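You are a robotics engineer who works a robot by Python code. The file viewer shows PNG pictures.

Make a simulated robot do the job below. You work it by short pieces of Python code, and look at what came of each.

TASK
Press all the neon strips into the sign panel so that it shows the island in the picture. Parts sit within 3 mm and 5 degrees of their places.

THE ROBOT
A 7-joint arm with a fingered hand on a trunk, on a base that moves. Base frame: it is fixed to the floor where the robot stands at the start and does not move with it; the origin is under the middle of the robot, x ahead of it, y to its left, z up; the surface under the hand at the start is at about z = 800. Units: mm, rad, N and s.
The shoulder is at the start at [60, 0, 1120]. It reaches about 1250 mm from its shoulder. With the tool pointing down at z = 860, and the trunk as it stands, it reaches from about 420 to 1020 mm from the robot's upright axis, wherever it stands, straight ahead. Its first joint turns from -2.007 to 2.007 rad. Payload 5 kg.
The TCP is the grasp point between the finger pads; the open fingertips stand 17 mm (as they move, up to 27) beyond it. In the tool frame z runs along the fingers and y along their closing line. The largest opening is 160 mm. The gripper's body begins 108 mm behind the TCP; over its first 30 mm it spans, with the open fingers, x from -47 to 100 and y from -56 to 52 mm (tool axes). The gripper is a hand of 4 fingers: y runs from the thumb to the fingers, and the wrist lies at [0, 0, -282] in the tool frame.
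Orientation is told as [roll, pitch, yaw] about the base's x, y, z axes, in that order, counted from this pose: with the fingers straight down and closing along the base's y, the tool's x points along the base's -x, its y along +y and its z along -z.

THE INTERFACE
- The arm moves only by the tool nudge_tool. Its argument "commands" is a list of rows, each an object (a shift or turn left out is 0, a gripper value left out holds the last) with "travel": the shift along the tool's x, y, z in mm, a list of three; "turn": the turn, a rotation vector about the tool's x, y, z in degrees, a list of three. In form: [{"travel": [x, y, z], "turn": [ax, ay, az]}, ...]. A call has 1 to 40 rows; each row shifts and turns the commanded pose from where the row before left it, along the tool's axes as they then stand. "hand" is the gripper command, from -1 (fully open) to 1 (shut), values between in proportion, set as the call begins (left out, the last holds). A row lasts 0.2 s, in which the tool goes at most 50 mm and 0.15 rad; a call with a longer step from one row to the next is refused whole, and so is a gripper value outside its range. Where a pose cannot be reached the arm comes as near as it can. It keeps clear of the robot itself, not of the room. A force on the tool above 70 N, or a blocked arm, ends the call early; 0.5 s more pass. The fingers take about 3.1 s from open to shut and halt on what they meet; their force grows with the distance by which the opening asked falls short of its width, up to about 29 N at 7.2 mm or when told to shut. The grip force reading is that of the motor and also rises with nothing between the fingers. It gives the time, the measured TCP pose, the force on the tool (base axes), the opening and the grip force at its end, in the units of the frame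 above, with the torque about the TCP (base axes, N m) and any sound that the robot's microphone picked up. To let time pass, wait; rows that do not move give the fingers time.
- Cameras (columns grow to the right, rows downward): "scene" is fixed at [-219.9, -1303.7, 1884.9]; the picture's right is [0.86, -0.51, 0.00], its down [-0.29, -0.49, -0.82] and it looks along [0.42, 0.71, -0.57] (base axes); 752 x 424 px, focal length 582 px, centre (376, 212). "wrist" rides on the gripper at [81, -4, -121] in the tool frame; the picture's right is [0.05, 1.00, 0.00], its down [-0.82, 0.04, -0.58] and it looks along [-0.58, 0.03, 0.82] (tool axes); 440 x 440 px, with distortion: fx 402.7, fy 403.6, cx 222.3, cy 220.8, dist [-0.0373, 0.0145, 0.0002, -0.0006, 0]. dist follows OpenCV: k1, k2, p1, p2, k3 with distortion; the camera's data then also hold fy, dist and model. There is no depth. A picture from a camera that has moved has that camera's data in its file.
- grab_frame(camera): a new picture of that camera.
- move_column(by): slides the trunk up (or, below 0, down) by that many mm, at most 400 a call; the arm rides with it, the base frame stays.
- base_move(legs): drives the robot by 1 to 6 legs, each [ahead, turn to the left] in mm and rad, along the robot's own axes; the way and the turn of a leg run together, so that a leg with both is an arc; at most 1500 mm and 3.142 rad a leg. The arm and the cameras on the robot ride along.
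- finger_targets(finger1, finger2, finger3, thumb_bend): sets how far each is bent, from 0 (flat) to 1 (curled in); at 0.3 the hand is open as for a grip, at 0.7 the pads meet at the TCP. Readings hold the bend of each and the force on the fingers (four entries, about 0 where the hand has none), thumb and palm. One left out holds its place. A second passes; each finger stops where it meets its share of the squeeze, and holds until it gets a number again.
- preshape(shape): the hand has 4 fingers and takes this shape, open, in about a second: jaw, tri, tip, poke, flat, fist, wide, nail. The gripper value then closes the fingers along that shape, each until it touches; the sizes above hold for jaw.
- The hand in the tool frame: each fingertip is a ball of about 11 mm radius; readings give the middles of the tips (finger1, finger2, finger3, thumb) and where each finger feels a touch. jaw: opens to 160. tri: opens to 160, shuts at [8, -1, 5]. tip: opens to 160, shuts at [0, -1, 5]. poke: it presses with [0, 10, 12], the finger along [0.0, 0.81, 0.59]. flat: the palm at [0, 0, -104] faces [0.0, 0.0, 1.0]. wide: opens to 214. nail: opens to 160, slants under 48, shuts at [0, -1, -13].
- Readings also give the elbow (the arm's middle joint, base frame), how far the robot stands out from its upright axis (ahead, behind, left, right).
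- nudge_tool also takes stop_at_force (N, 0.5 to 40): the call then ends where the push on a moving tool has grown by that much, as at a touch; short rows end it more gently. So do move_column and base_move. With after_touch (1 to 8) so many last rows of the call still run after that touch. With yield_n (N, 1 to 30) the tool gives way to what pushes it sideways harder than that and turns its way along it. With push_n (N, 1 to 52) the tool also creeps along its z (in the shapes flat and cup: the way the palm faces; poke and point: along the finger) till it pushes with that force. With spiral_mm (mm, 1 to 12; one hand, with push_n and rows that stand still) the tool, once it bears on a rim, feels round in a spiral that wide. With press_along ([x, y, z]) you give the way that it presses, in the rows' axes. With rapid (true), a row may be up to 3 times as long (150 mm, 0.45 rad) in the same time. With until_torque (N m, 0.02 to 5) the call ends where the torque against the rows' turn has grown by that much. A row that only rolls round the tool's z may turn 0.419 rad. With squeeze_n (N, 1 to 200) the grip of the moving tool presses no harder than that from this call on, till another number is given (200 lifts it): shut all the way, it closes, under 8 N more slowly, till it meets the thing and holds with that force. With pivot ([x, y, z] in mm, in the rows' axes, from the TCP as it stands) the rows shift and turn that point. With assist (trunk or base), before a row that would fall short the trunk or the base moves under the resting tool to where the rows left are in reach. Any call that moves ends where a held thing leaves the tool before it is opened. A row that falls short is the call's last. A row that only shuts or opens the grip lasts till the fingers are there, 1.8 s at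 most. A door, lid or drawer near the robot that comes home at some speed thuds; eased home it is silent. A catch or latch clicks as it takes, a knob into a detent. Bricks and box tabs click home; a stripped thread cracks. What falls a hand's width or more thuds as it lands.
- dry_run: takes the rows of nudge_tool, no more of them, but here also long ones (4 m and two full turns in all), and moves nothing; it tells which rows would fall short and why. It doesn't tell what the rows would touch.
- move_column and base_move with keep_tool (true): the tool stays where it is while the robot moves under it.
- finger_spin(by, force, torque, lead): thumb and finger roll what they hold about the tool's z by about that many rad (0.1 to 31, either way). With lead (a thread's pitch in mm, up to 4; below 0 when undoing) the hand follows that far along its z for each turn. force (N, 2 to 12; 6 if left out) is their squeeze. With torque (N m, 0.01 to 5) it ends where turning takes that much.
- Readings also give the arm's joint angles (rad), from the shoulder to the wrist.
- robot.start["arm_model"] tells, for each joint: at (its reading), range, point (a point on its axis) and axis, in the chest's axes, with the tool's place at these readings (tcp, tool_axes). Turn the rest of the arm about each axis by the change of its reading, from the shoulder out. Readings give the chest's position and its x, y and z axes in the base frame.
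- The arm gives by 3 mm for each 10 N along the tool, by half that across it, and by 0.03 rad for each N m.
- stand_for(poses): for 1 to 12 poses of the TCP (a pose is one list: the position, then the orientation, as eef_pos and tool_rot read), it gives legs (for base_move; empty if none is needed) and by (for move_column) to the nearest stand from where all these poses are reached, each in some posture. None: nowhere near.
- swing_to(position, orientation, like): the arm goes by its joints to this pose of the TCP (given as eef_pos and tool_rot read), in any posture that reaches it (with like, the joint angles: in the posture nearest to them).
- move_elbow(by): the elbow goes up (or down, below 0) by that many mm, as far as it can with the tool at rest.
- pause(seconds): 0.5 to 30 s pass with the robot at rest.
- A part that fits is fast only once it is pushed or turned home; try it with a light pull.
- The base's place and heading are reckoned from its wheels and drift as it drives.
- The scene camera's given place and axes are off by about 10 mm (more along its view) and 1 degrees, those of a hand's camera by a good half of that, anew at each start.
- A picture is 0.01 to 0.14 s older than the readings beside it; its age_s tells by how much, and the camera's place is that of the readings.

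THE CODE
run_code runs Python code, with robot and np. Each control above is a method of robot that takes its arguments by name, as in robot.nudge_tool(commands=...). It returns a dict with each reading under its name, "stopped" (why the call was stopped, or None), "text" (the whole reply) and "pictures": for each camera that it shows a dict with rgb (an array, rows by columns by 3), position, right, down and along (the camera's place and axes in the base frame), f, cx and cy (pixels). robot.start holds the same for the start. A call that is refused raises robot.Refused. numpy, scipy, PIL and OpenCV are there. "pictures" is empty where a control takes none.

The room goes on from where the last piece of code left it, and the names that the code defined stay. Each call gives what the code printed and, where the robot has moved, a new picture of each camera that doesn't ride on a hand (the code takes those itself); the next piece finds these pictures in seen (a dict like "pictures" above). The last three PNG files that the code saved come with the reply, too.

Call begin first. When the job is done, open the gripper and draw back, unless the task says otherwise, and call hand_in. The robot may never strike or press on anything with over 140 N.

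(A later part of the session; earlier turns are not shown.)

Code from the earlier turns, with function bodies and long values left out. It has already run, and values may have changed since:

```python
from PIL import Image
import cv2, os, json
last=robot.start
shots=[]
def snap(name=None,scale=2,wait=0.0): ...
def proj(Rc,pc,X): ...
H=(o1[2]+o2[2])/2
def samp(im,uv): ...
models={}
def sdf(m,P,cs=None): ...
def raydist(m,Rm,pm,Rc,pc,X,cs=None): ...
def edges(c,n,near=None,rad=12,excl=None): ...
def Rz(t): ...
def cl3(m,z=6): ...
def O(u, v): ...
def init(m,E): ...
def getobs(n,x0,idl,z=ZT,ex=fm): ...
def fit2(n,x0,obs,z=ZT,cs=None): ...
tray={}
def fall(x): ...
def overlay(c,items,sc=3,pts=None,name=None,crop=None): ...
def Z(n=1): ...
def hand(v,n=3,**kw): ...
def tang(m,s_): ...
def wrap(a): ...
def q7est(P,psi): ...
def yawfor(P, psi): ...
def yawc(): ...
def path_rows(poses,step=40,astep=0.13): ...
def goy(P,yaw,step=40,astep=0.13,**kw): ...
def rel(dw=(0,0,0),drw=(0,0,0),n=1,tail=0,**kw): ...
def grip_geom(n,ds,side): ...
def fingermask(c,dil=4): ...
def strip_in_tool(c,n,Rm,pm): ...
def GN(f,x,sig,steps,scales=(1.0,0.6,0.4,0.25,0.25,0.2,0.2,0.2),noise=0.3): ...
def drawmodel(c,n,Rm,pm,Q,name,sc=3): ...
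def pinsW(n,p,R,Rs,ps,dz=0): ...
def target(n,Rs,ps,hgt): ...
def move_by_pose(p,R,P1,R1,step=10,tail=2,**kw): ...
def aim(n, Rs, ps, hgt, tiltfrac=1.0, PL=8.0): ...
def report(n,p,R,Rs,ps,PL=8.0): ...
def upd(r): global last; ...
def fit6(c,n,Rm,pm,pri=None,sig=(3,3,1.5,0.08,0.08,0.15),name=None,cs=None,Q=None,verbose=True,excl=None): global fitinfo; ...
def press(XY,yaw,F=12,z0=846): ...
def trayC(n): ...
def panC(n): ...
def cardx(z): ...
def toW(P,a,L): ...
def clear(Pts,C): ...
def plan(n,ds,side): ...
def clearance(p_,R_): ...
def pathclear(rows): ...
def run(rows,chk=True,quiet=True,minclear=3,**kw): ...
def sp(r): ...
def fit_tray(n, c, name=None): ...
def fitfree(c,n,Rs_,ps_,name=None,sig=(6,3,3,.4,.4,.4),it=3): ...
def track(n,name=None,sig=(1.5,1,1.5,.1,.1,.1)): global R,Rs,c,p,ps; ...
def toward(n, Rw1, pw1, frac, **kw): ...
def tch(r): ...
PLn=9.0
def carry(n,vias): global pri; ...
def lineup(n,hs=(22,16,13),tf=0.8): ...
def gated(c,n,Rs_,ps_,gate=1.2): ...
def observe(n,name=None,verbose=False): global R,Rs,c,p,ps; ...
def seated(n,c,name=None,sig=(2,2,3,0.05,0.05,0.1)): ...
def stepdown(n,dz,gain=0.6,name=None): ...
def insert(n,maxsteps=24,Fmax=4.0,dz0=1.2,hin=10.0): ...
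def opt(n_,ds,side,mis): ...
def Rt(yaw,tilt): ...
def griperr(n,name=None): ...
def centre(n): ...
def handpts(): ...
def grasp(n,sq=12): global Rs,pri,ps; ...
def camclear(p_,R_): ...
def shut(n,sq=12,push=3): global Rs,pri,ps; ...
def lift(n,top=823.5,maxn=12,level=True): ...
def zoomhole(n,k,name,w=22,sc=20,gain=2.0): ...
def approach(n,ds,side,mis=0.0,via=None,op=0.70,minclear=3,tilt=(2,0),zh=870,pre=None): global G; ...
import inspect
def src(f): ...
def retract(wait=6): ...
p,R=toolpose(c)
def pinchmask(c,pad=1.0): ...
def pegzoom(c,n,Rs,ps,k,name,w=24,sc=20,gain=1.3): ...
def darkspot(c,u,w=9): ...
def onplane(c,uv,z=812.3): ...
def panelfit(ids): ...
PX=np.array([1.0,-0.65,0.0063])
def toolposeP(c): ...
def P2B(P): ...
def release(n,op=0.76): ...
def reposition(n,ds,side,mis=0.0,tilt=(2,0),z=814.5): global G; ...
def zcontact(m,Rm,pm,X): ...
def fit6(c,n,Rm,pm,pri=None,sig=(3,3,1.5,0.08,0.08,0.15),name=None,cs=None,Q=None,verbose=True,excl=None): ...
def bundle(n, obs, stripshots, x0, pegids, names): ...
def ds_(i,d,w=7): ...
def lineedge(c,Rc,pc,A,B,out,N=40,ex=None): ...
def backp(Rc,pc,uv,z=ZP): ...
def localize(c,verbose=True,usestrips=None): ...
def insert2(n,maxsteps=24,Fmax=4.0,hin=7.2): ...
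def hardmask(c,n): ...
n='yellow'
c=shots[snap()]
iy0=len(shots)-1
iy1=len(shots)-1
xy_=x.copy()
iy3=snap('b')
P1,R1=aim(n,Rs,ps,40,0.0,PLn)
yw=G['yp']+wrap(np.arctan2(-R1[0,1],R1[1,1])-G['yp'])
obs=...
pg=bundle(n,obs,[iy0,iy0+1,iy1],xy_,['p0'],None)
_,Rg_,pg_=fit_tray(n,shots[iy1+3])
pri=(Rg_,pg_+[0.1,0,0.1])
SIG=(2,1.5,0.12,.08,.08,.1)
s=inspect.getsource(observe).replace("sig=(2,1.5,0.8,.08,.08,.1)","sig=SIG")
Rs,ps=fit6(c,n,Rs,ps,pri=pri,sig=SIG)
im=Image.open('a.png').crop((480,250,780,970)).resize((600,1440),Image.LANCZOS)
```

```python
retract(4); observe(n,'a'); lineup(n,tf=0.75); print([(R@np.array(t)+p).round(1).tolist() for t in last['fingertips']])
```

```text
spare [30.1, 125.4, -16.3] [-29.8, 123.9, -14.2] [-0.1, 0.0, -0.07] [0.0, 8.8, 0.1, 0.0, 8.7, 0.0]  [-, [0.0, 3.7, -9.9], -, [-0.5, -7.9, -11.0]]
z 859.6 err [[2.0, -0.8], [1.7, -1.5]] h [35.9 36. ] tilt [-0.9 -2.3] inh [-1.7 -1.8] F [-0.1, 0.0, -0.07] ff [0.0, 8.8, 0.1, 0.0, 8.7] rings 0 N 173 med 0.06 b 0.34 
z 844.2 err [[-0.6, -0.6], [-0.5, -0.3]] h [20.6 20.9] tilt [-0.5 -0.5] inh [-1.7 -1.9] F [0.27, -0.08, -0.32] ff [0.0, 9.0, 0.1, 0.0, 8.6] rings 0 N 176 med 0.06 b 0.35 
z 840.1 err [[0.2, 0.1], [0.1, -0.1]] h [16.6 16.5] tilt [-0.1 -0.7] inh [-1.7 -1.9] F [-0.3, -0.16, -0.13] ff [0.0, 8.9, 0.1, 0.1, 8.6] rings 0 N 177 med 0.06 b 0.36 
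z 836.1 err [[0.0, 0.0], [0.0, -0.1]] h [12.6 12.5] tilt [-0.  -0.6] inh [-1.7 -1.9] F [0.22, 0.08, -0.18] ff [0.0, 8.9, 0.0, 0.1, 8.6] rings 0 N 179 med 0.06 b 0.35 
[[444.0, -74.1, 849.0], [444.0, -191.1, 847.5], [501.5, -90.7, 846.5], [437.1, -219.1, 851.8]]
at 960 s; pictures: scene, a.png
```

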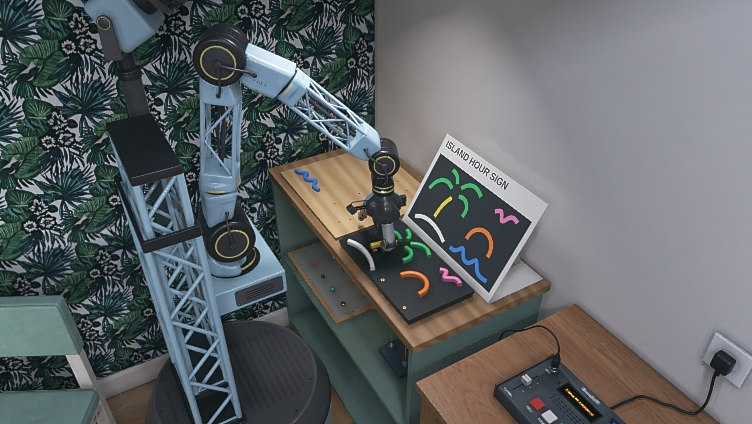

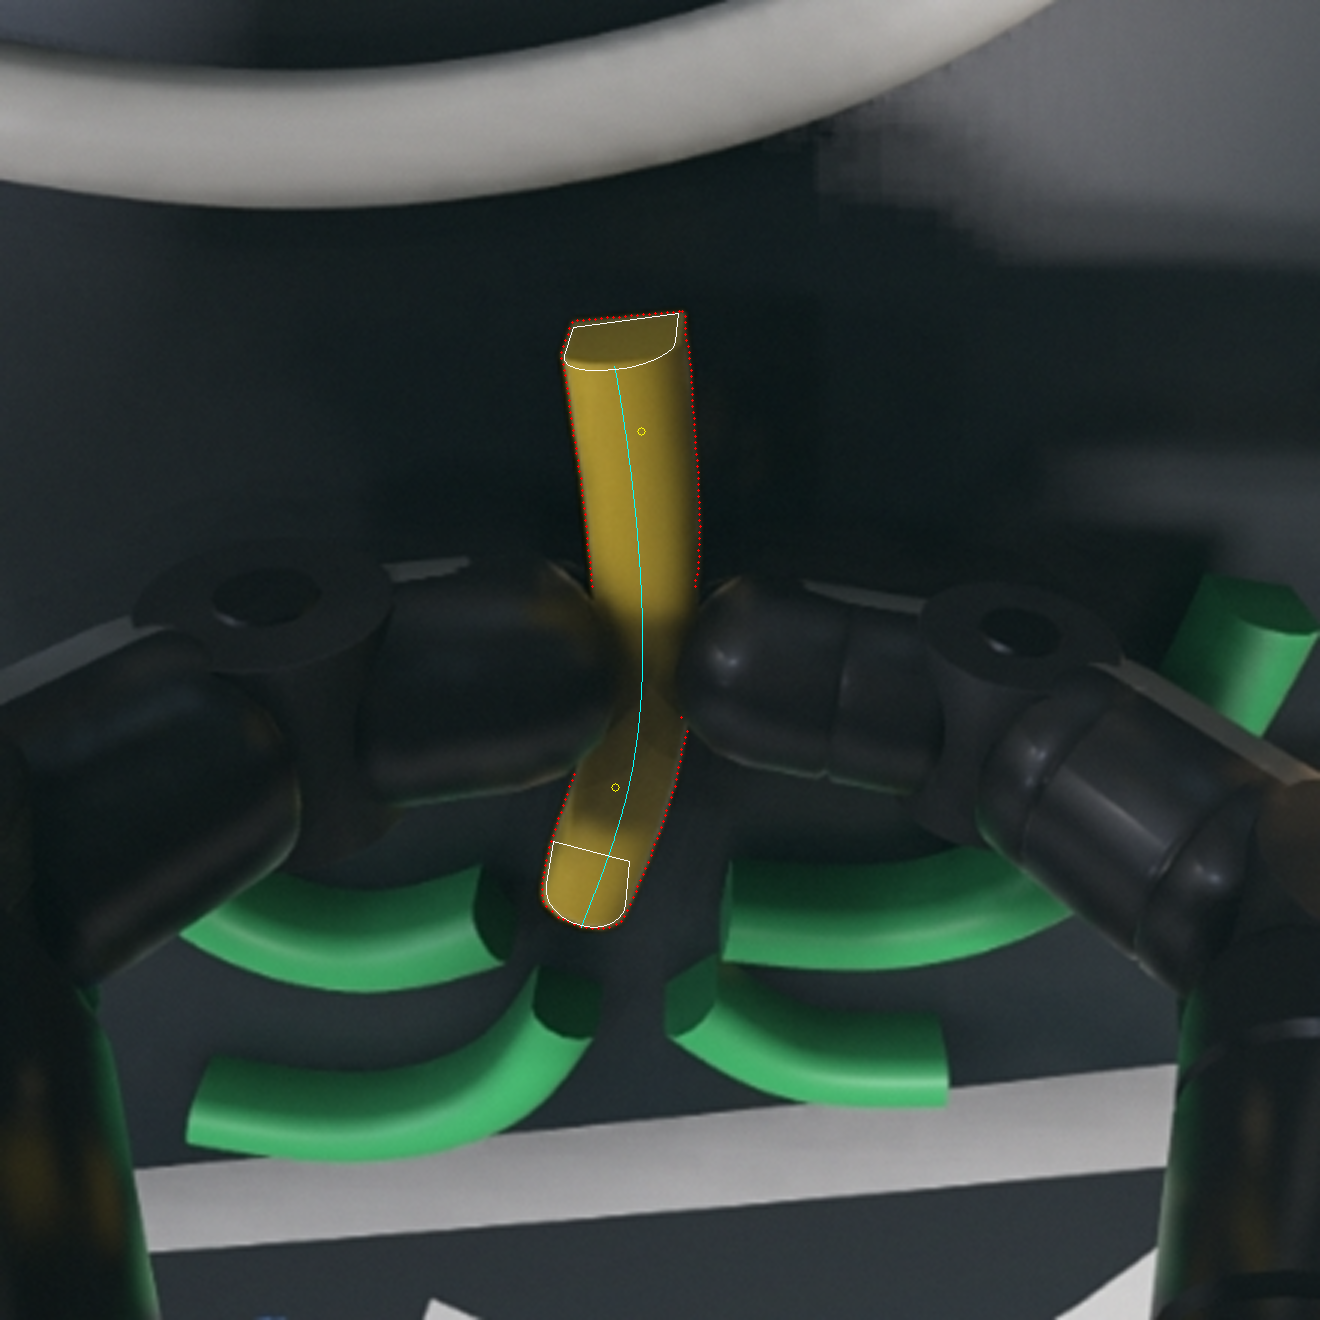

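```python
c36=shots[len(shots)-4]; Rc,pc=c36['Rc'],c36['pc']; u=proj(Rc,pc,H[4])[0]
an=np.radians(np.linspace(170,370,30)); dv=np.c_[np.cos(an),np.sin(an)]; o=np.linspace(9,17,65); pr=samp(c36['rgb'],u+o[None,:,None]*dv[:,None,:])[...,0]
al=(pr-pr[:,-4:].mean(1)[:,None])/(pr[:,:8].mean(1)-pr[:,-4:].mean(1))[:,None]; t=o[np.argmax(al<0.5,1)]; W=backp(Rc,pc,u+t[:,None]*dv)
A=np.c_[2*W,np.ones(len(W))]; sol=np.linalg.lstsq(A,(W**2).sum(1),rcond=None)[0]; print('ring',sol[:2]-H[4][:2],np.sqrt(sol[2]+sol[0]**2+sol[1]**2))
OFF=np.r_[np.clip(sol[:2]-H[4][:2],-0.6,0.6)*0.8,0]
insert2(n,maxsteps=22)
```

```text
ring [0.10534659 0.01406306] 5.119392765677622
z 834.7 err [[0.3, -0.3], [0.3, 0.0]] h [11.2 11.1] tilt [-0.1 -0.5] inh [-1.7 -1.9] F [0.18, -0.22, -0.16] ff [0.1, 8.9, 0.0, 0.1, 8.7] rings 0 N 177 med 0.07 b 0.34 
z 833.8 err [[-0.7, 0.2], [-0.6, 0.5]] h [10.4 10.2] tilt [ 0.1 -0.4] inh [-1.8 -1.9] F [-0.36, 0.11, -0.11] ff [0.1, 8.9, 0.1, 0.0, 8.5] rings 0 N 177 med 0.07 b 0.35 
z 832.8 err [[0.2, 0.1], [0.2, -0.0]] h [9.3 9.1] tilt [ 0.1 -0.4] inh [-1.7 -1.9] F [-0.03, 0.0, -0.11] ff [0.0, 8.8, 0.0, 0.0, 8.5] rings 0 N 178 med 0.07 b 0.34 
z 831.7 err [[0.2, -0.0], [0.1, -0.1]] h [8.3 8.1] tilt [ 0.1 -0.3] inh [-1.7 -1.9] F [-0.27, -0.23, -0.23] ff [0.0, 8.9, 0.1, 0.0, 8.6] rings 0 N 177 med 0.07 b 0.33 
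z 830.5 err [[0.3, -0.0], [0.3, -0.1]] h [7.  6.9] tilt [ 0.1 -0.3] inh [-1.7 -1.9] F [-0.02, -0.22, -0.23] ff [0.0, 9.0, 0.1, 0.0, 8.6] rings 0 N 178 med 0.07 b 0.33 
z 829.3 err [[0.3, -0.1], [0.3, -0.1]] h [5.9 5.8] tilt [ 0.1 -0.1] inh [-1.7 -1.9] F [-0.06, -0.07, -0.02] ff [0.0, 8.8, 0.0, 0.0, 8.6] rings 0 N 178 med 0.07 b 0.32 
z 828.0 err [[0.6, -0.0], [0.5, -0.1]] h [4.6 4.4] tilt [ 0.2 -0.1] inh [-1.8 -1.9] F [-0.12, 0.17, 0.08] ff [0.0, 8.9, 0.1, 0.0, 8.6] rings 0 N 177 med 0.07 b 0.33 
z 827.1 err [[0.2, -0.3], [0.3, -0.2]] h [3.7 3.6] tilt [0.2 0.4] inh [-1.7 -2. ] F [0.3, -0.14, 0.25] ff [0.0, 8.9, 0.0, 0.0, 8.8] rings 0 N 176 med 0.09 b 0.30 
z 826.2 err [[0.0, -0.4], [0.1, -0.2]] h [2.1 3.4] tilt [-1.1  1.3] inh [-1.1 -2.7] F [0.53, -0.8, 0.47] ff [0.0, 8.4, 0.0, 0.1, 9.1] rings 0 N 177 med 0.07 b 0.30 
z 824.9 err [[0.4, -0.3], [0.4, -0.4]] h [1.7 1.2] tilt [0.6 0.1] inh [-1.7 -2. ] F [-0.29, -0.07, -0.31] ff [0.0, 8.8, 0.0, 0.0, 8.6] rings 0 N 178 med 0.08 b 0.30 
z 823.8 err [[0.3, -0.4], [0.3, -0.5]] h [0.6 0.1] tilt [0.8 0.4] inh [-1.8 -2. ] F [0.0, -0.11, -0.35] ff [0.0, 8.8, 0.1, 0.0, 8.6] rings 0 N 178 med 0.09 b 0.28 
z 822.8 err [[0.3, -1.0], [0.4, -0.8]] h [-0.7 -0.6] tilt [0.2 0.8] inh [-1.5 -2.3] F [0.12, 0.72, 0.1] ff [0.1, 9.6, 0.0, 0.0, 8.8] rings 0 N 178 med 0.08 b 0.27 
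z 822.4 err [[0.5, -1.0], [0.5, -0.8]] h [-1.2 -0.8] tilt [-0.1  1.2] inh [-1.4 -2.5] F [-0.03, 0.47, 2.83] ff [0.0, 12.3, 0.0, 0.0, 9.6] rings 0 N 176 med 0.08 b 0.26 
   >> heard: snap
z 822.1 err [[0.9, -0.5], [0.9, -0.4]] h [-1.6 -1. ] tilt [-0.4  0.9] inh [-1.2 -2.8] F [-1.09, 0.62, 5.02] ff [0.0, 13.5, 0.0, 0.1, 10.5] rings 0 N 179 med 0.07 b 0.33 
sound [(978.0, 'heard: snap')]
at 978 s; pictures: scene, a.png
```

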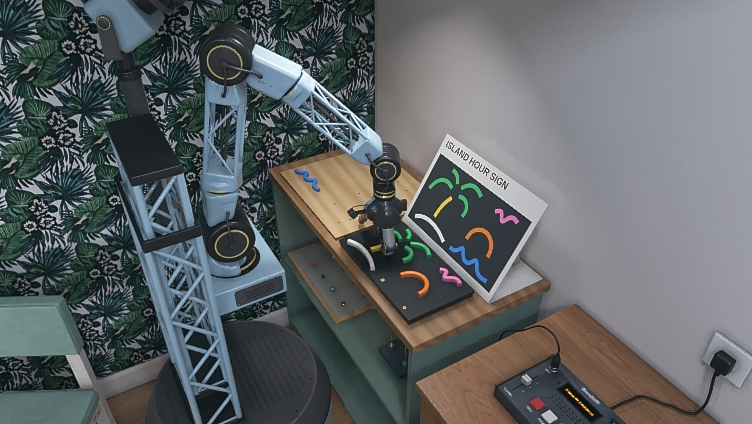

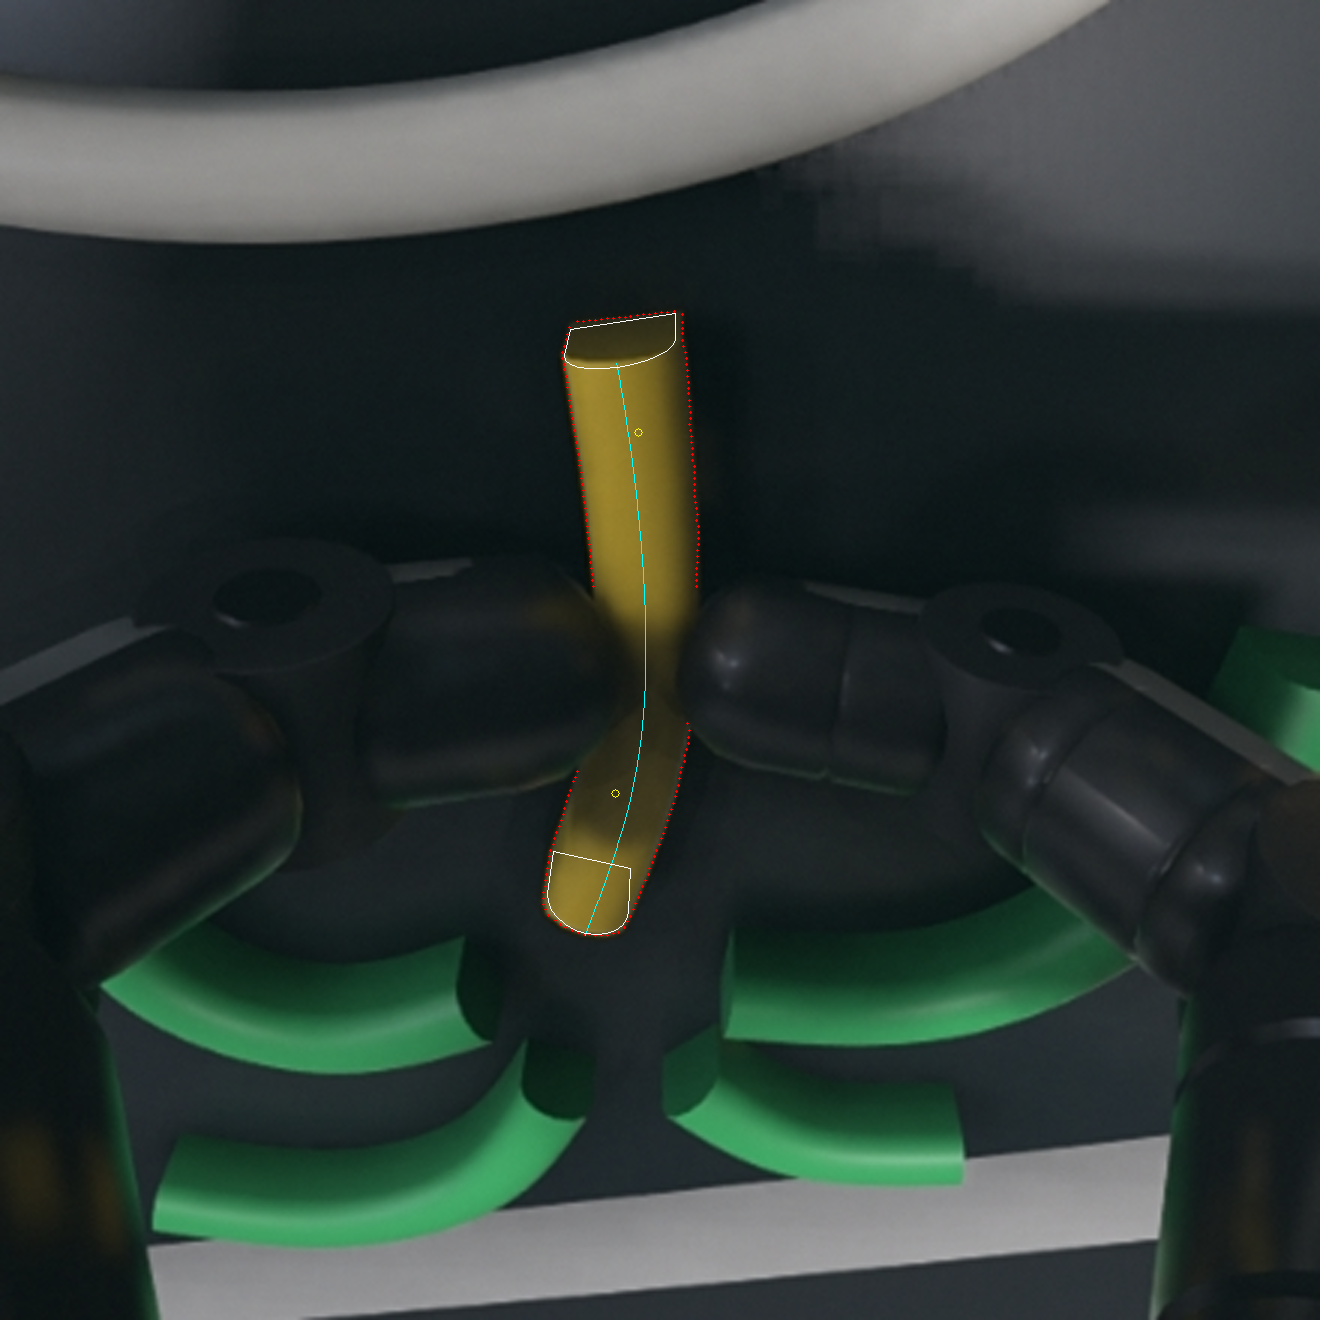

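```python
release(n)
m=models['blue']; print(m['L'],m['pins'],m['o'])
for side in (0,1):
    for ds in (-30,-20,-14,-10,-7,-3,0,3,5,8,12,20,28): plan('blue',ds,side)
for ds in (-14,-10,-7,-3,0,5,10): opt('blue',ds,1,0)
im=np.full((500,1000,3),255,np.uint8); T_=lambda P:np.c_[(-P[:,1]+100)*5,(-P[:,0]+50)*5].astype(np.int32)
cv2.polylines(im,[T_(m['C'])],False,(0,80,255),55)
for d_ in range(-60,61,10):
    g,ta=tang(m,m['L']/2+d_); u=T_(g[None])[0]; cv2.circle(im,tuple(int(v) for v in u),3,(0,0,0),-1); cv2.putText(im,str(d_),tuple(int(v) for v in u),0,0.5,(0,0,0))
for u in T_(m['pins']): cv2.circle(im,tuple(int(v) for v in u),10,(255,255,0),2)
Image.fromarray(im).save('b.png')
```

```text
unloaded [-0.23, 0.23, -1.39]
open 19.4 [0.0, 0.0, 0.0, 0.1, 0.0, 0.1] [0.06, 0.04, -0.26]
t 985.5 pos [441.6, -204.8, 848.0] rot [-0.014, 0.022, -0.249] F [0.1, -1.2, 0.5] T [-0.02, -0.01, 0.03] gap 19.4 ff 0.1 stop None
loc [] [('gS', 108), ('gT', 145), ('gR', 80), ('gL', 127)] edge 0 th 0 rms 0.06 d [-0.18 -0.01 -0.06] [-1.1 -0.5 -0. ] sd [0.18 0.12 0.2 ] b 0.17 p [ 440.84 -203.99  848.47]
yellow base - socket [[0.2, -0.1, -0.7], [0.2, -0.1, -0.4]] tilt [-0.3  0.3] 207
189.7904835475941 [[  2.84133369  57.92670662]
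 [ -2.84133369 -57.92670662]] [ 368.8839544  -375.03823604]
blue ds-30 s0 pick q7 1.42 place q7 0.05 | tray: | panel:orange-6 pinch:
blue ds-20 s0 pick q7 1.04 place q7 -0.35 | tray: | panel:orange-7 pinch:
blue ds-14 s0 pick q7 0.71 place q7 -0.68 | tray: | panel:orange-6 pinch:
blue ds-10 s0 pick q7 0.51 place q7 -0.88 | tray: | panel:orange-7 pinch:
blue ds-7 s0 pick q7 0.37 place q7 -1.02 | tray: | panel:orange-7 pinch:
blue ds-3 s0 pick q7 0.14 place q7 -1.24 | tray: | panel:orange-5,gR-1 pinch:
blue ds+0 s0 pick q7 -0.06 place q7 -1.44 | tray: | panel:orange-1,gR-16 pinch:
blue ds+3 s0 pick q7 -0.23 place q7 -1.60 | tray: | panel:orange3,gR-2 pinch:
blue ds+5 s0 pick q7 -0.31 place q7 -1.67 | tray: | panel: pinch:
blue ds+8 s0 pick q7 -0.37 place q7 -1.73 | tray: | panel: pinch:
blue ds+12 s0 pick q7 -0.44 place q7 -1.79 | tray: | panel:gR3 pinch:
blue ds+20 s0 pick q7 -0.47 place q7 -1.80 | tray: | panel: pinch:
blue ds+28 s0 pick q7 0.77 place q7 -0.55 | tray: | panel:pink-16 pinch:orange-2
blue ds-30 s1 pick q7 -1.72 place q7 -3.09 | tray: | panel: pinch:
blue ds-20 s1 pick q7 -2.11 place q7 2.79 | tray: | panel: pinch:
blue ds-14 s1 pick q7 -2.43 place q7 2.46 | tray: | panel: pinch:
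blue ds-10 s1 pick q7 -2.63 place q7 2.26 | tray: | panel: pinch:
blue ds-7 s1 pick q7 -2.77 place q7 2.13 | tray: | panel: pinch:
blue ds-3 s1 pick q7 -3.00 place q7 1.90 | tray: | panel: pinch:
blue ds+0 s1 pick q7 3.08 place q7 1.70 | tray: | panel: pinch:
blue ds+3 s1 pick q7 2.92 place q7 1.55 | tray: | panel: pinch:
blue ds+5 s1 pick q7 2.84 place q7 1.47 | tray: | panel: pinch:
blue ds+8 s1 pick q7 2.77 place q7 1.41 | tray: | panel: pinch:
blue ds+12 s1 pick q7 2.70 place q7 1.35 | tray: | panel: pinch:
blue ds+20 s1 pick q7 2.67 place q7 1.34 | tray: | panel: pinch:
blue ds+28 s1 pick q7 -2.38 place q7 2.59 | tray: | panel: pinch:orange-3
blue -14 1 0 q7 -2.43 2.46 pick {} [[289.0, 295.0], [284.0, 235.0]] place {} [[253.0, -310.0], [243.0, -369.0]] com [10. -8.] pins [[-45.0, 6.0], [70.0, -9.0]]
blue -10 1 0 q7 -2.63 2.26 pick {} [[283.0, 267.0], [290.0, 208.0]] place {} [[245.0, -337.0], [246.0, -397.0]] com [ 8. -6.] pins [[-49.0, -3.0], [67.0, 4.0]]
blue -7 1 0 q7 -2.77 2.13 pick {} [[283.0, 247.0], [297.0, 189.0]] place {} [[243.0, -357.0], [251.0, -417.0]] com [ 6. -6.] pins [[-51.0, -9.0], [63.0, 13.0]]
blue -3 1 0 q7 -3.00 1.90 pick {} [[287.0, 216.0], [314.0, 162.0]] place {} [[244.0, -389.0], [265.0, -445.0]] com [ 3. -5.] pins [[-52.0, -21.0], [55.0, 26.0]]
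blue 0 1 0 q7 3.08 1.70 pick {} [[297.0, 189.0], [334.0, 142.0]] place {} [[251.0, -416.0], [283.0, -467.0]] com [ 1. -4.] pins [[-50.0, -31.0], [45.0, 36.0]]
blue 5 1 0 q7 2.84 1.47 pick {} [[316.0, 161.0], [363.0, 123.0]] place {} [[267.0, -447.0], [310.0, -489.0]] com [-3. -5.] pins [[-46.0, -42.0], [31.0, 45.0]]
blue 10 1 0 q7 2.74 1.39 pick {} [[327.0, 149.0], [377.0, 116.0]] place {} [[277.0, -459.0], [323.0, -497.0]] com [-8. -5.] pins [[-47.0, -46.0], [22.0, 47.0]]
at 986 s; pictures: scene, c.png, b.png
```

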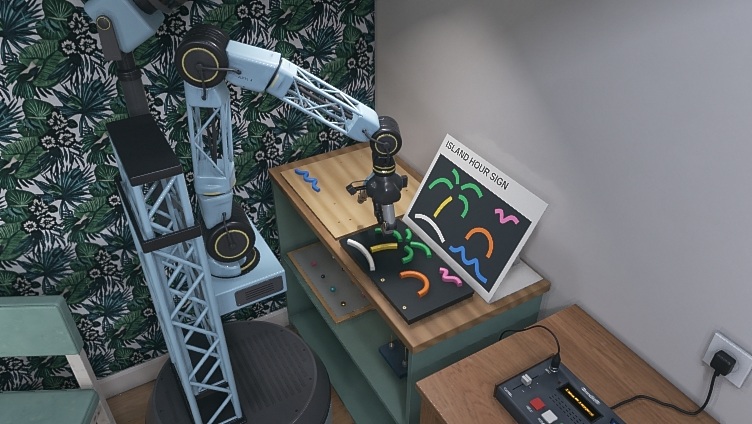

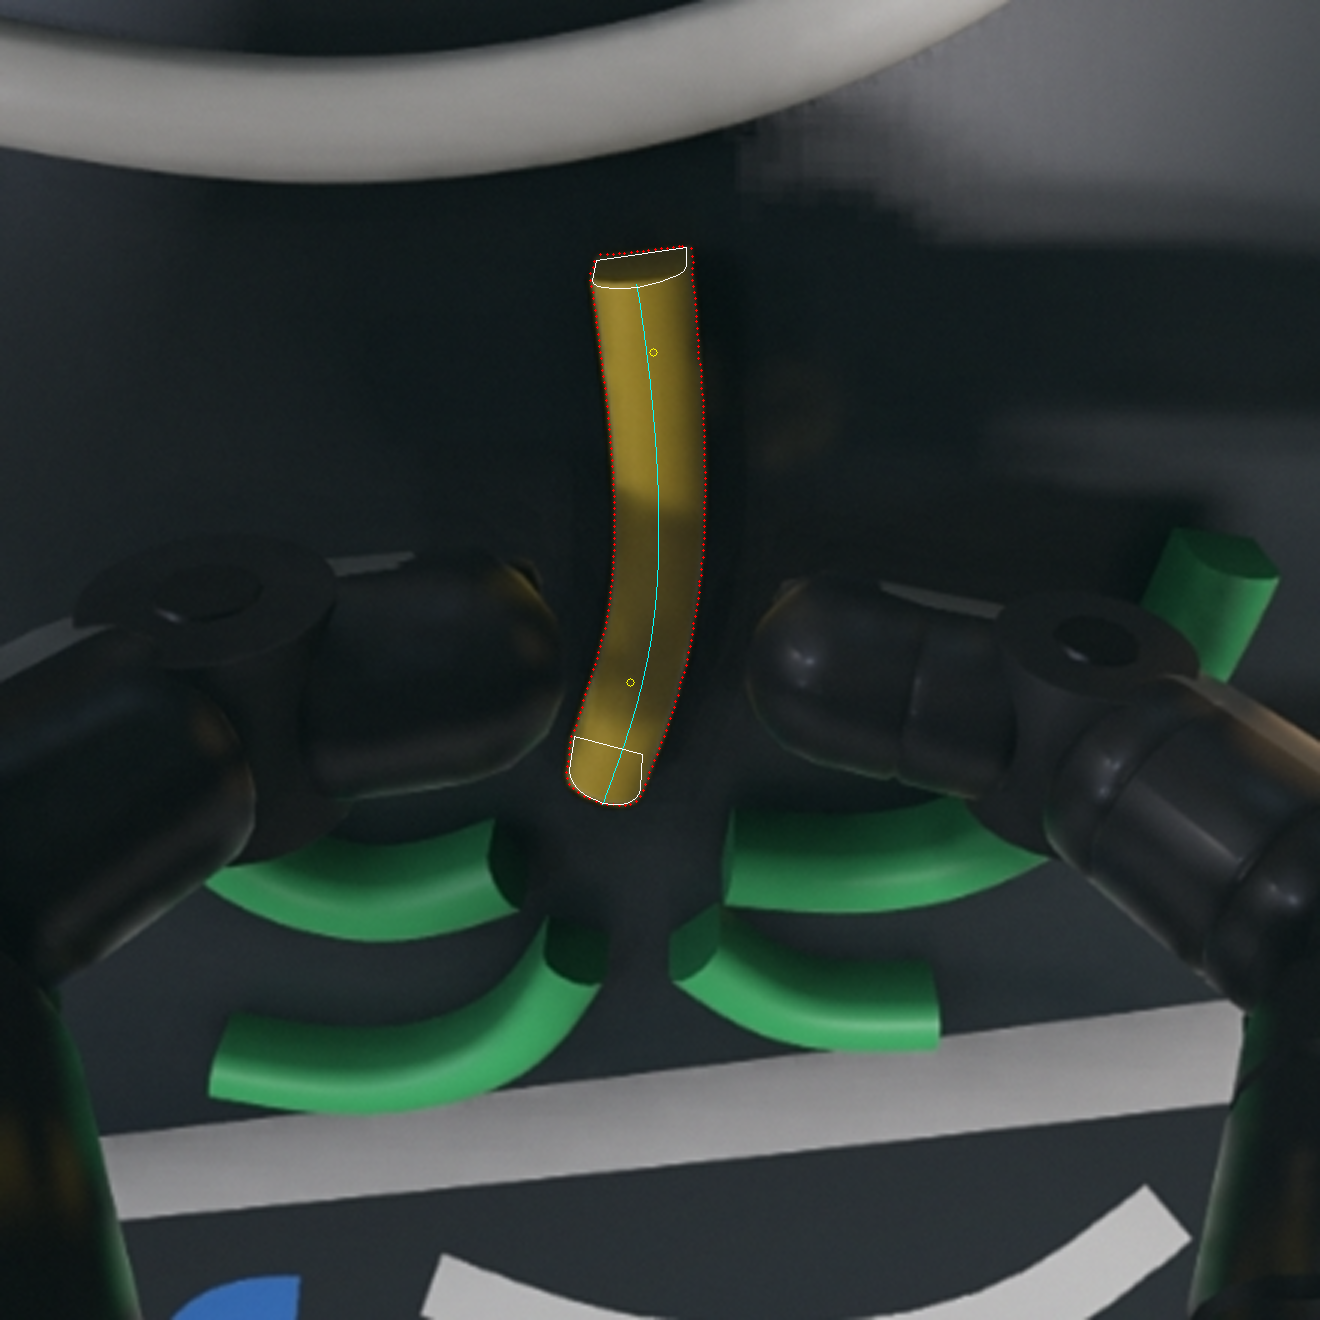

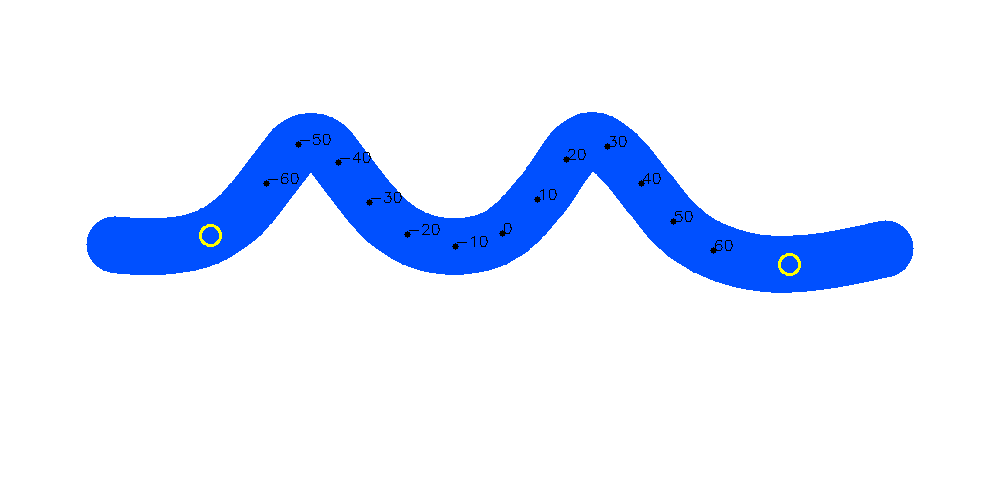

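```python
n='blue'; SIG=(2,1.5,0.8,.08,.08,.1)
g,Pt,yt,Pp,yp=grip_geom(n,-7.5,1); print(Pt,yt,Pp,yp)
goy((460,-20,915),0.3); goy((440,200,905),yt,quiet=False)
ib0=len(shots)
approach(n,-7.5,1,tilt=(2,0),op=0.74); centre(n); ib1=len(shots)-1; x,_,_=fit_tray(n,shots[ib1],'a'); print(x,fitinfo['med'],fitinfo['b'],last['fingertips'],last['finger forces'])
```

```text
[410.34324426 248.85327541] 1.7935262417580433 [ 369.75698357 -368.55487988] -4.591803311175007
t 990.8 pos [441.4, 201.8, 903.2] rot [0.007, 0.004, 1.798] F [0.7, 0.4, 0.0] T [-0.05, 0.0, -0.02] gap 19.3 ff 0.0 stop None
  clear {'wall': 233.8, 'lwall': 135.2, 'card': 147.6} q7 -2.882
t 994.5 pos [410.9, 247.7, 869.5] rot [0.032, 0.002, 1.793] F [0.0, 1.4, 0.3] T [-0.01, 0.01, 0.01] gap 19.3 ff 0.0 stop None
  clear {'wall': 260.5, 'lwall': 85.3, 'card': 274.7} q7 -2.763
tray [4.10136e+02 2.42315e+02 1.02000e-01] [4.09176e+02 2.42519e+02 9.80000e-02] 271 0.08
grip err [  1.1   0.7 -23.8] [406.5, 248.7, 829.0] [0.18, -0.05, -0.42] [0.1, 0.0, 0.0, 0.1, 0.1, 0.1] 
grip err [  0.2  -0.7 -17.4] [407.7, 248.9, 821.2] [-0.26, -0.01, -0.4] [0.1, 0.0, 0.1, 0.0, 0.0, 0.1] 
grip err [-0.3  0.5 -8.3] [407.1, 249.3, 815.0] [0.04, 0.53, -0.6] [0.0, 0.1, 0.0, 0.0, 0.1, 0.0] 
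grip err [ 0.4 -0.4 -2.2] {'wall': 291, 'lwall': 85, 'card': 300} -2.759
grip err [ 0.4 -0.4 -2.2] -0.3
[4.08749480e+02 2.41996211e+02 9.69502198e-02] 0.06831883781514145 0.1522365311591222 [[30.1, 125.0, -15.1], [-0.3, 19.9, -12.1], [-30.4, 124.6, -14.5], [0.3, -23.1, -14.1]] [0.0, 0.1, 0.0, 0.0, 0.1, 0.0]
at 1002 s; pictures: scene, b.png, a.png
```

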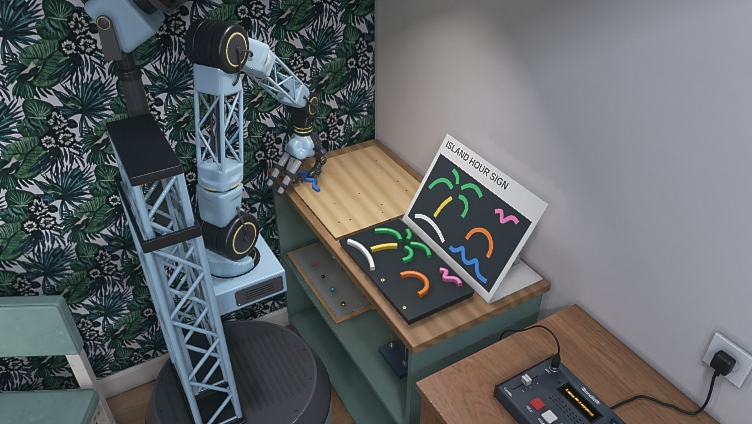

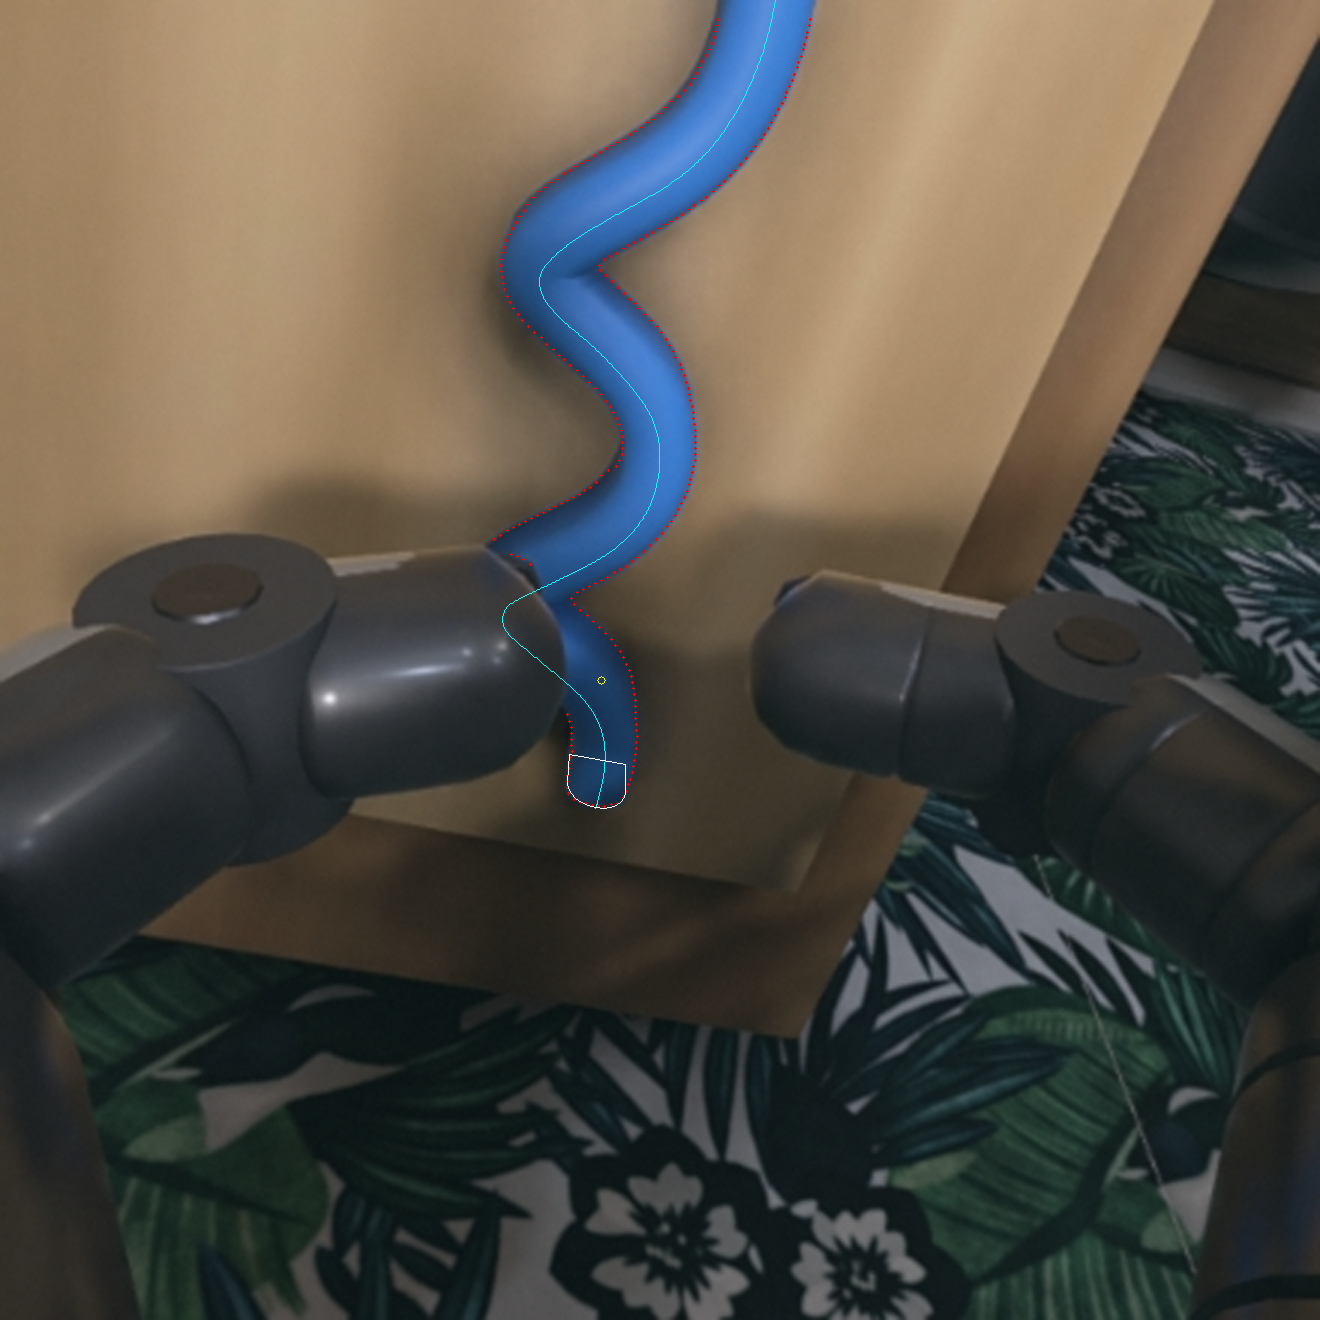

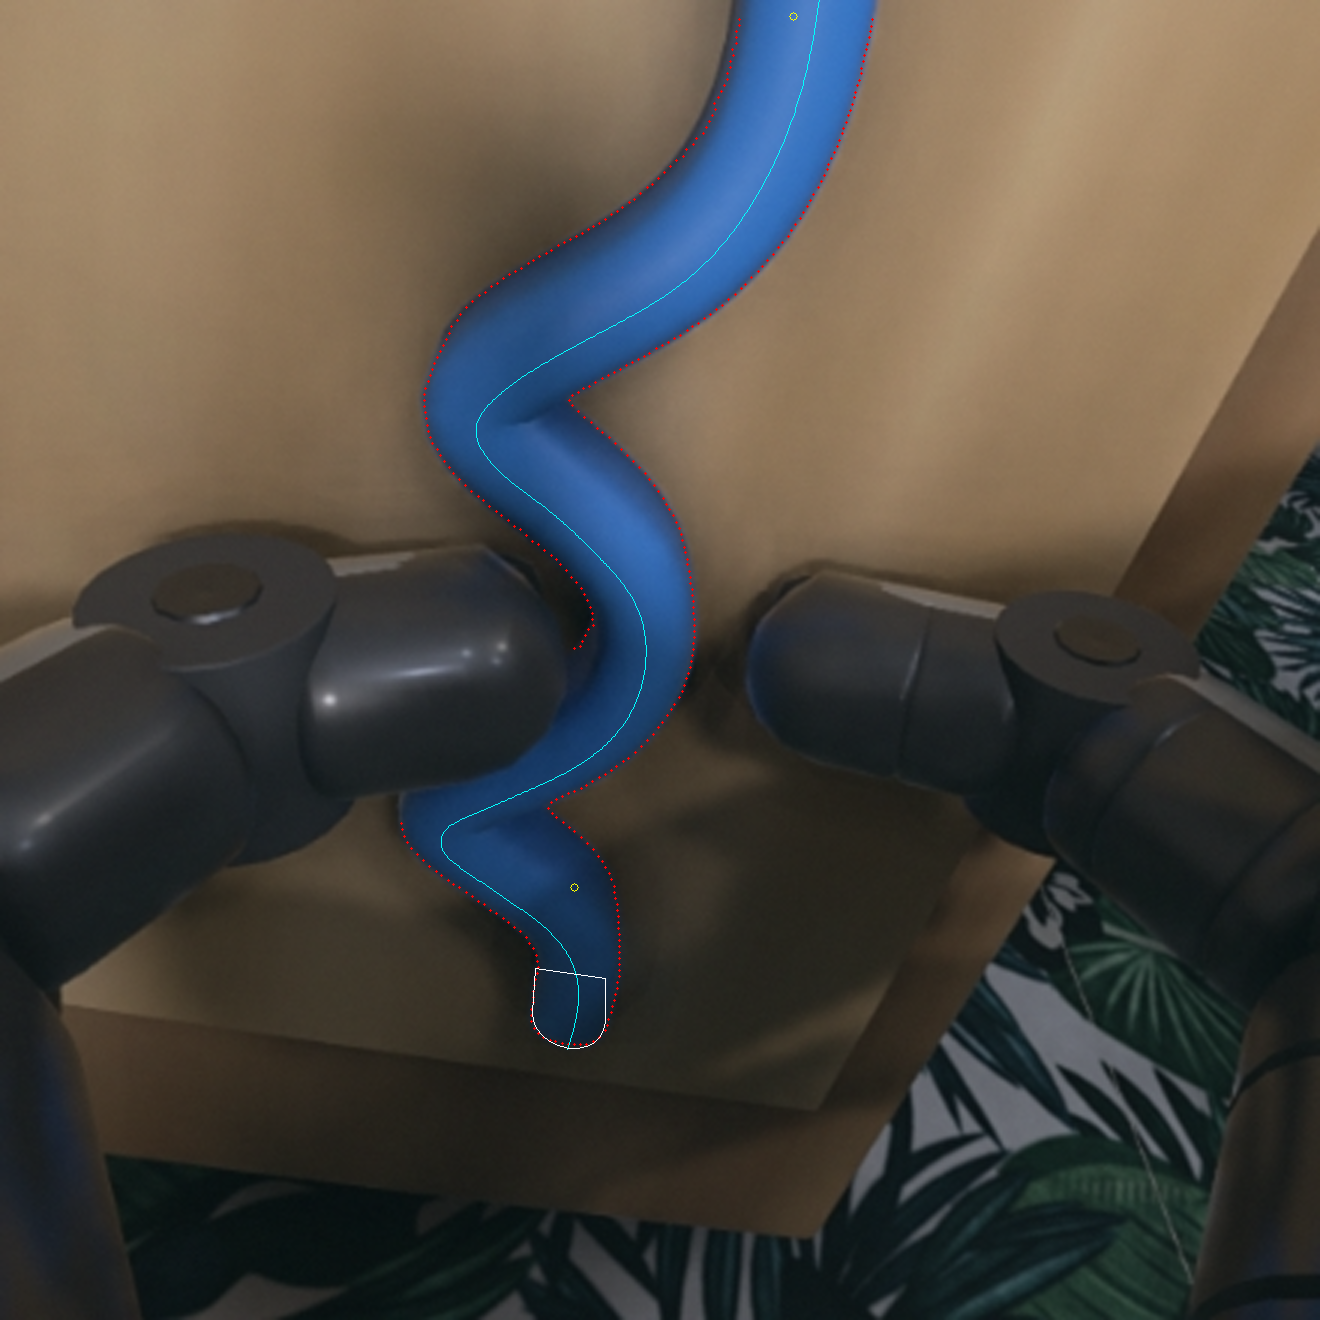

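```python
RET=0.0; tray[n]=(0,x); xb=x.copy()
shut(n); ib2=len(shots)-1; print((np.c_[models[n]['pins'],[0,0]]@Rs.T+ps).round(1))
```

```text
touch [405.8, 249.5, 811.6] [-0.1, -0.1, 0.1] [0.0, 0.0, 0.0, 0.0, 1.3, 0.1]  [-, -, -, [0.0, -22.6, -1.4]]
[407.2, 249.7, 811.3] [2.7, -1.8, 7.9] [0.1, 10.0, 0.0, 0.0, 14.4, 0.1] 6.1 12.6  [-, [1.3, 4.3, -8.5], -, [-4.3, -10.6, -2.3]] [0.22, 0.74, 0.22, 0.58]
spare [29.8, 111.8, -3.5] [-29.2, 117.5, -8.4] [2.02, -1.26, 5.35] [0.1, 9.5, 0.0, 0.0, 13.6, 0.0]  [-, [0.9, 4.6, -9.8], -, [-4.8, -11.0, -3.5]]
base [[405.8, 301.0, 813.0], [412.2, 185.2, 813.2]] tips [[405.7, 301.0], [412.1, 185.2]] tilt [0.9 0.2] F [2.02, -1.26, 5.35] [0.1, 9.5, 0.0, 0.0, 13.6, 0.0] med 0.07 
[[-50.6  -8.9  -2. ]
 [ 63.9   9.8  -1.6]]
at 1012 s; pictures: scene, a.png
```

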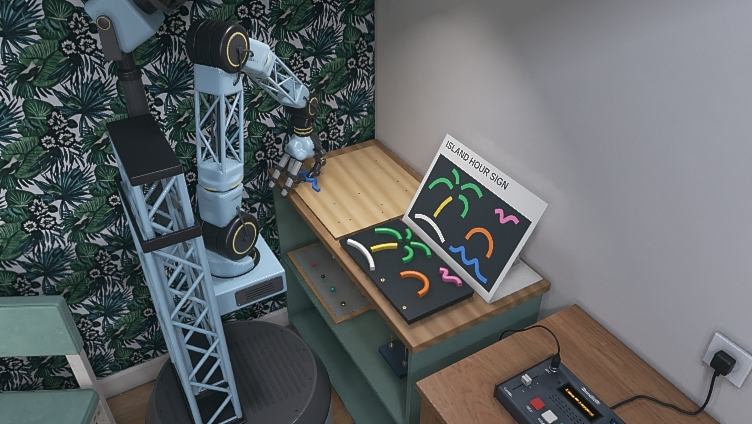

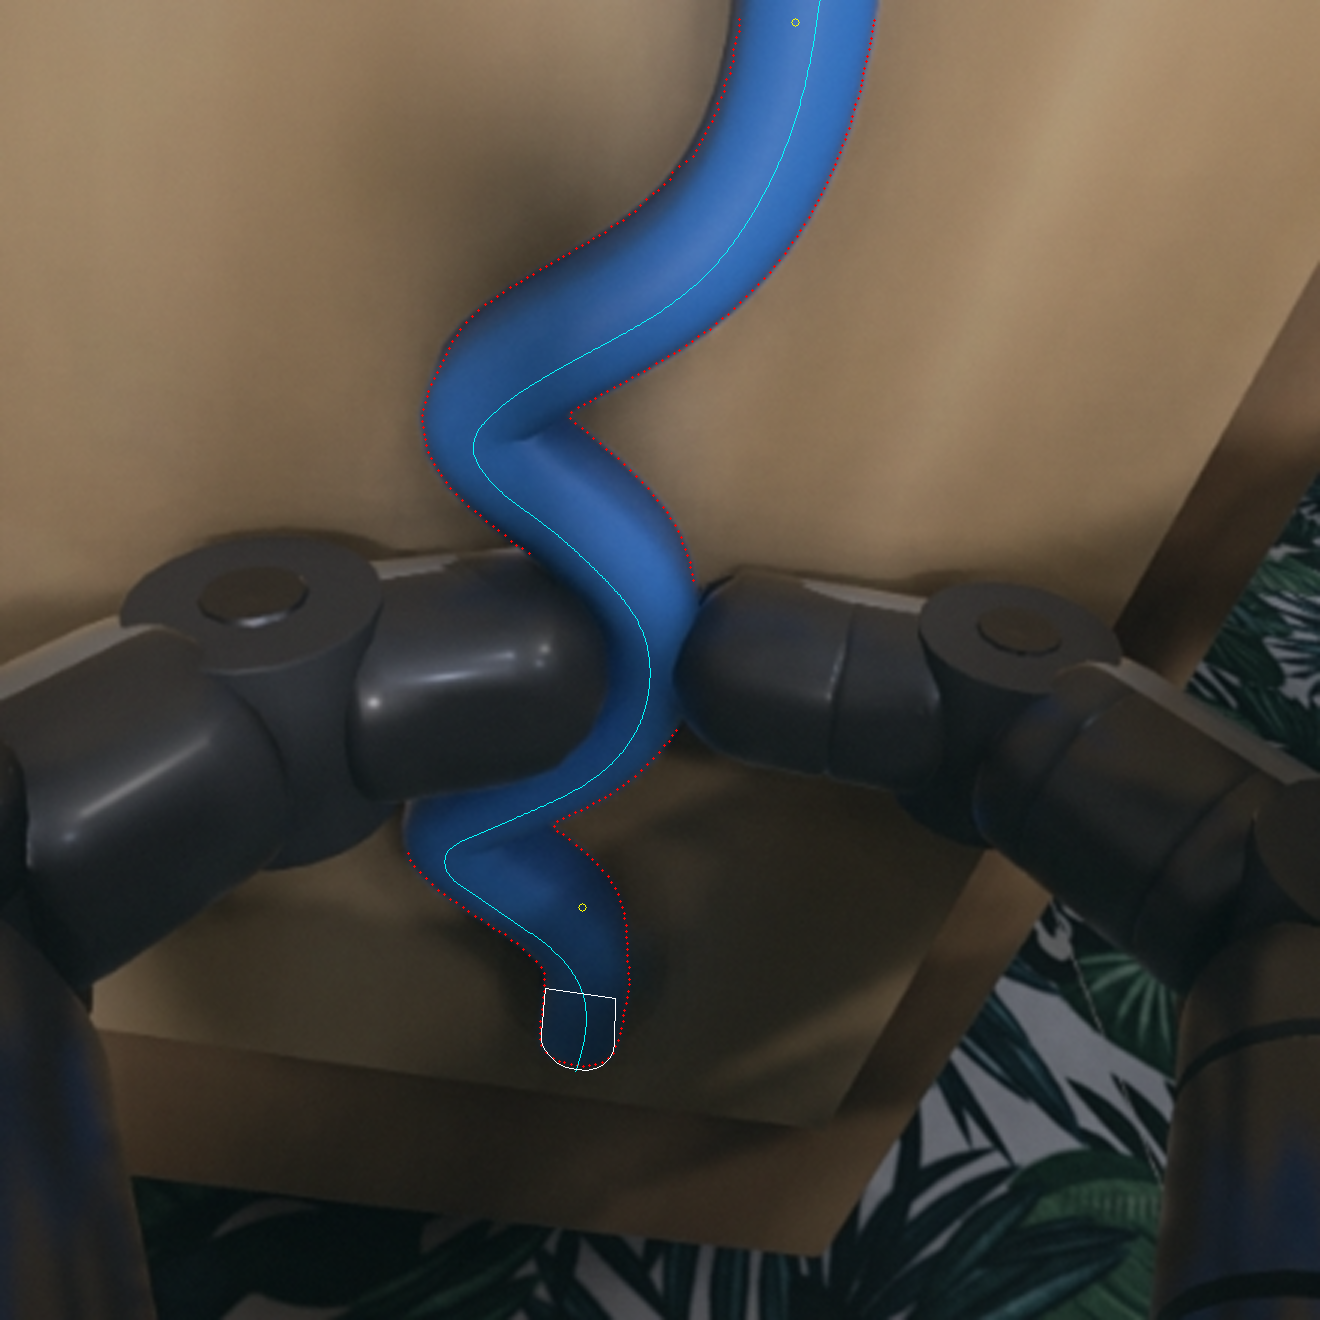

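```python
ok=lift(n); print(ok,tch(last),(np.c_[models[n]['pins'],[0,0]]@Rs.T+ps).round(1))
```

```text
base [[404.9, 300.4, 813.9], [412.0, 184.6, 814.7]] tips [[404.7, 300.3], [411.7, 184.5]] tilt [1.9 0.5] F [1.36, -0.29, 1.54] [0.0, 8.2, 0.0, 0.1, 9.9, 0.0] med 0.07 
base [[405.8, 300.5, 814.1], [413.0, 184.7, 816.1]] tips [[405.2, 300.3], [412.3, 184.5]] tilt [4.9 1.3] F [0.67, -0.13, -0.01] [0.0, 7.7, 0.1, 0.0, 9.1, 0.0] med 0.07 
base [[405.8, 301.3, 816.7], [412.1, 185.5, 816.0]] tips [[405.0, 301.3], [411.4, 185.5]] tilt [ 5.4 -0.1] F [1.17, -0.25, -0.58] [0.1, 7.7, 0.0, 0.0, 10.2, 0.0] med 0.08 
base [[405.3, 300.7, 818.0], [412.6, 185.0, 818.0]] tips [[404.8, 300.7], [412.0, 184.9]] tilt [3.7 0.2] F [0.17, -0.03, -0.65] [0.0, 8.3, 0.0, 0.0, 8.5, 0.1] med 0.08 
base [[405.9, 300.8, 820.4], [412.6, 185.0, 817.3]] tips [[405.4, 301.0], [412.1, 185.2]] tilt [ 3.6 -1.4] F [-0.75, -1.2, -0.73] [0.1, 8.3, 0.0, 0.0, 8.2, 0.1] med 0.08 
base [[406.1, 300.9, 821.7], [414.3, 185.2, 819.4]] tips [[405.9, 301.0], [414.1, 185.3]] tilt [ 1.8 -1. ] F [0.06, 0.12, -0.2] [0.1, 8.0, 0.0, 0.0, 8.7, 0.0] med 0.07 
base [[405.5, 300.7, 824.0], [413.8, 185.1, 821.7]] tips [[405.3, 300.9], [413.5, 185.2]] tilt [ 1.8 -1. ] F [0.03, -0.03, -0.38] [0.1, 8.0, 0.0, 0.0, 8.7, 0.1] med 0.08 
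base [[404.8, 300.4, 825.7], [413.1, 184.7, 823.5]] tips [[404.5, 300.5], [412.8, 184.8]] tilt [ 1.9 -1. ] F [0.23, -0.13, 0.15] [0.0, 8.0, 0.0, 0.0, 8.8, 0.1] med 0.07 
base [[405.3, 300.0, 827.8], [413.6, 184.3, 825.7]] tips [[405.0, 300.1], [413.3, 184.4]] tilt [ 1.9 -0.9] F [0.1, 0.24, -0.5] [0.0, 8.0, 0.0, 0.0, 8.9, 0.1] med 0.07 
True  [-, [2.3, 2.8, -4.9], -, [0.7, -10.3, -4.2]] [[-51.1  -9.   -2.6]
 [ 63.4   9.    1.1]]
at 1024 s; pictures: scene, a.png
```

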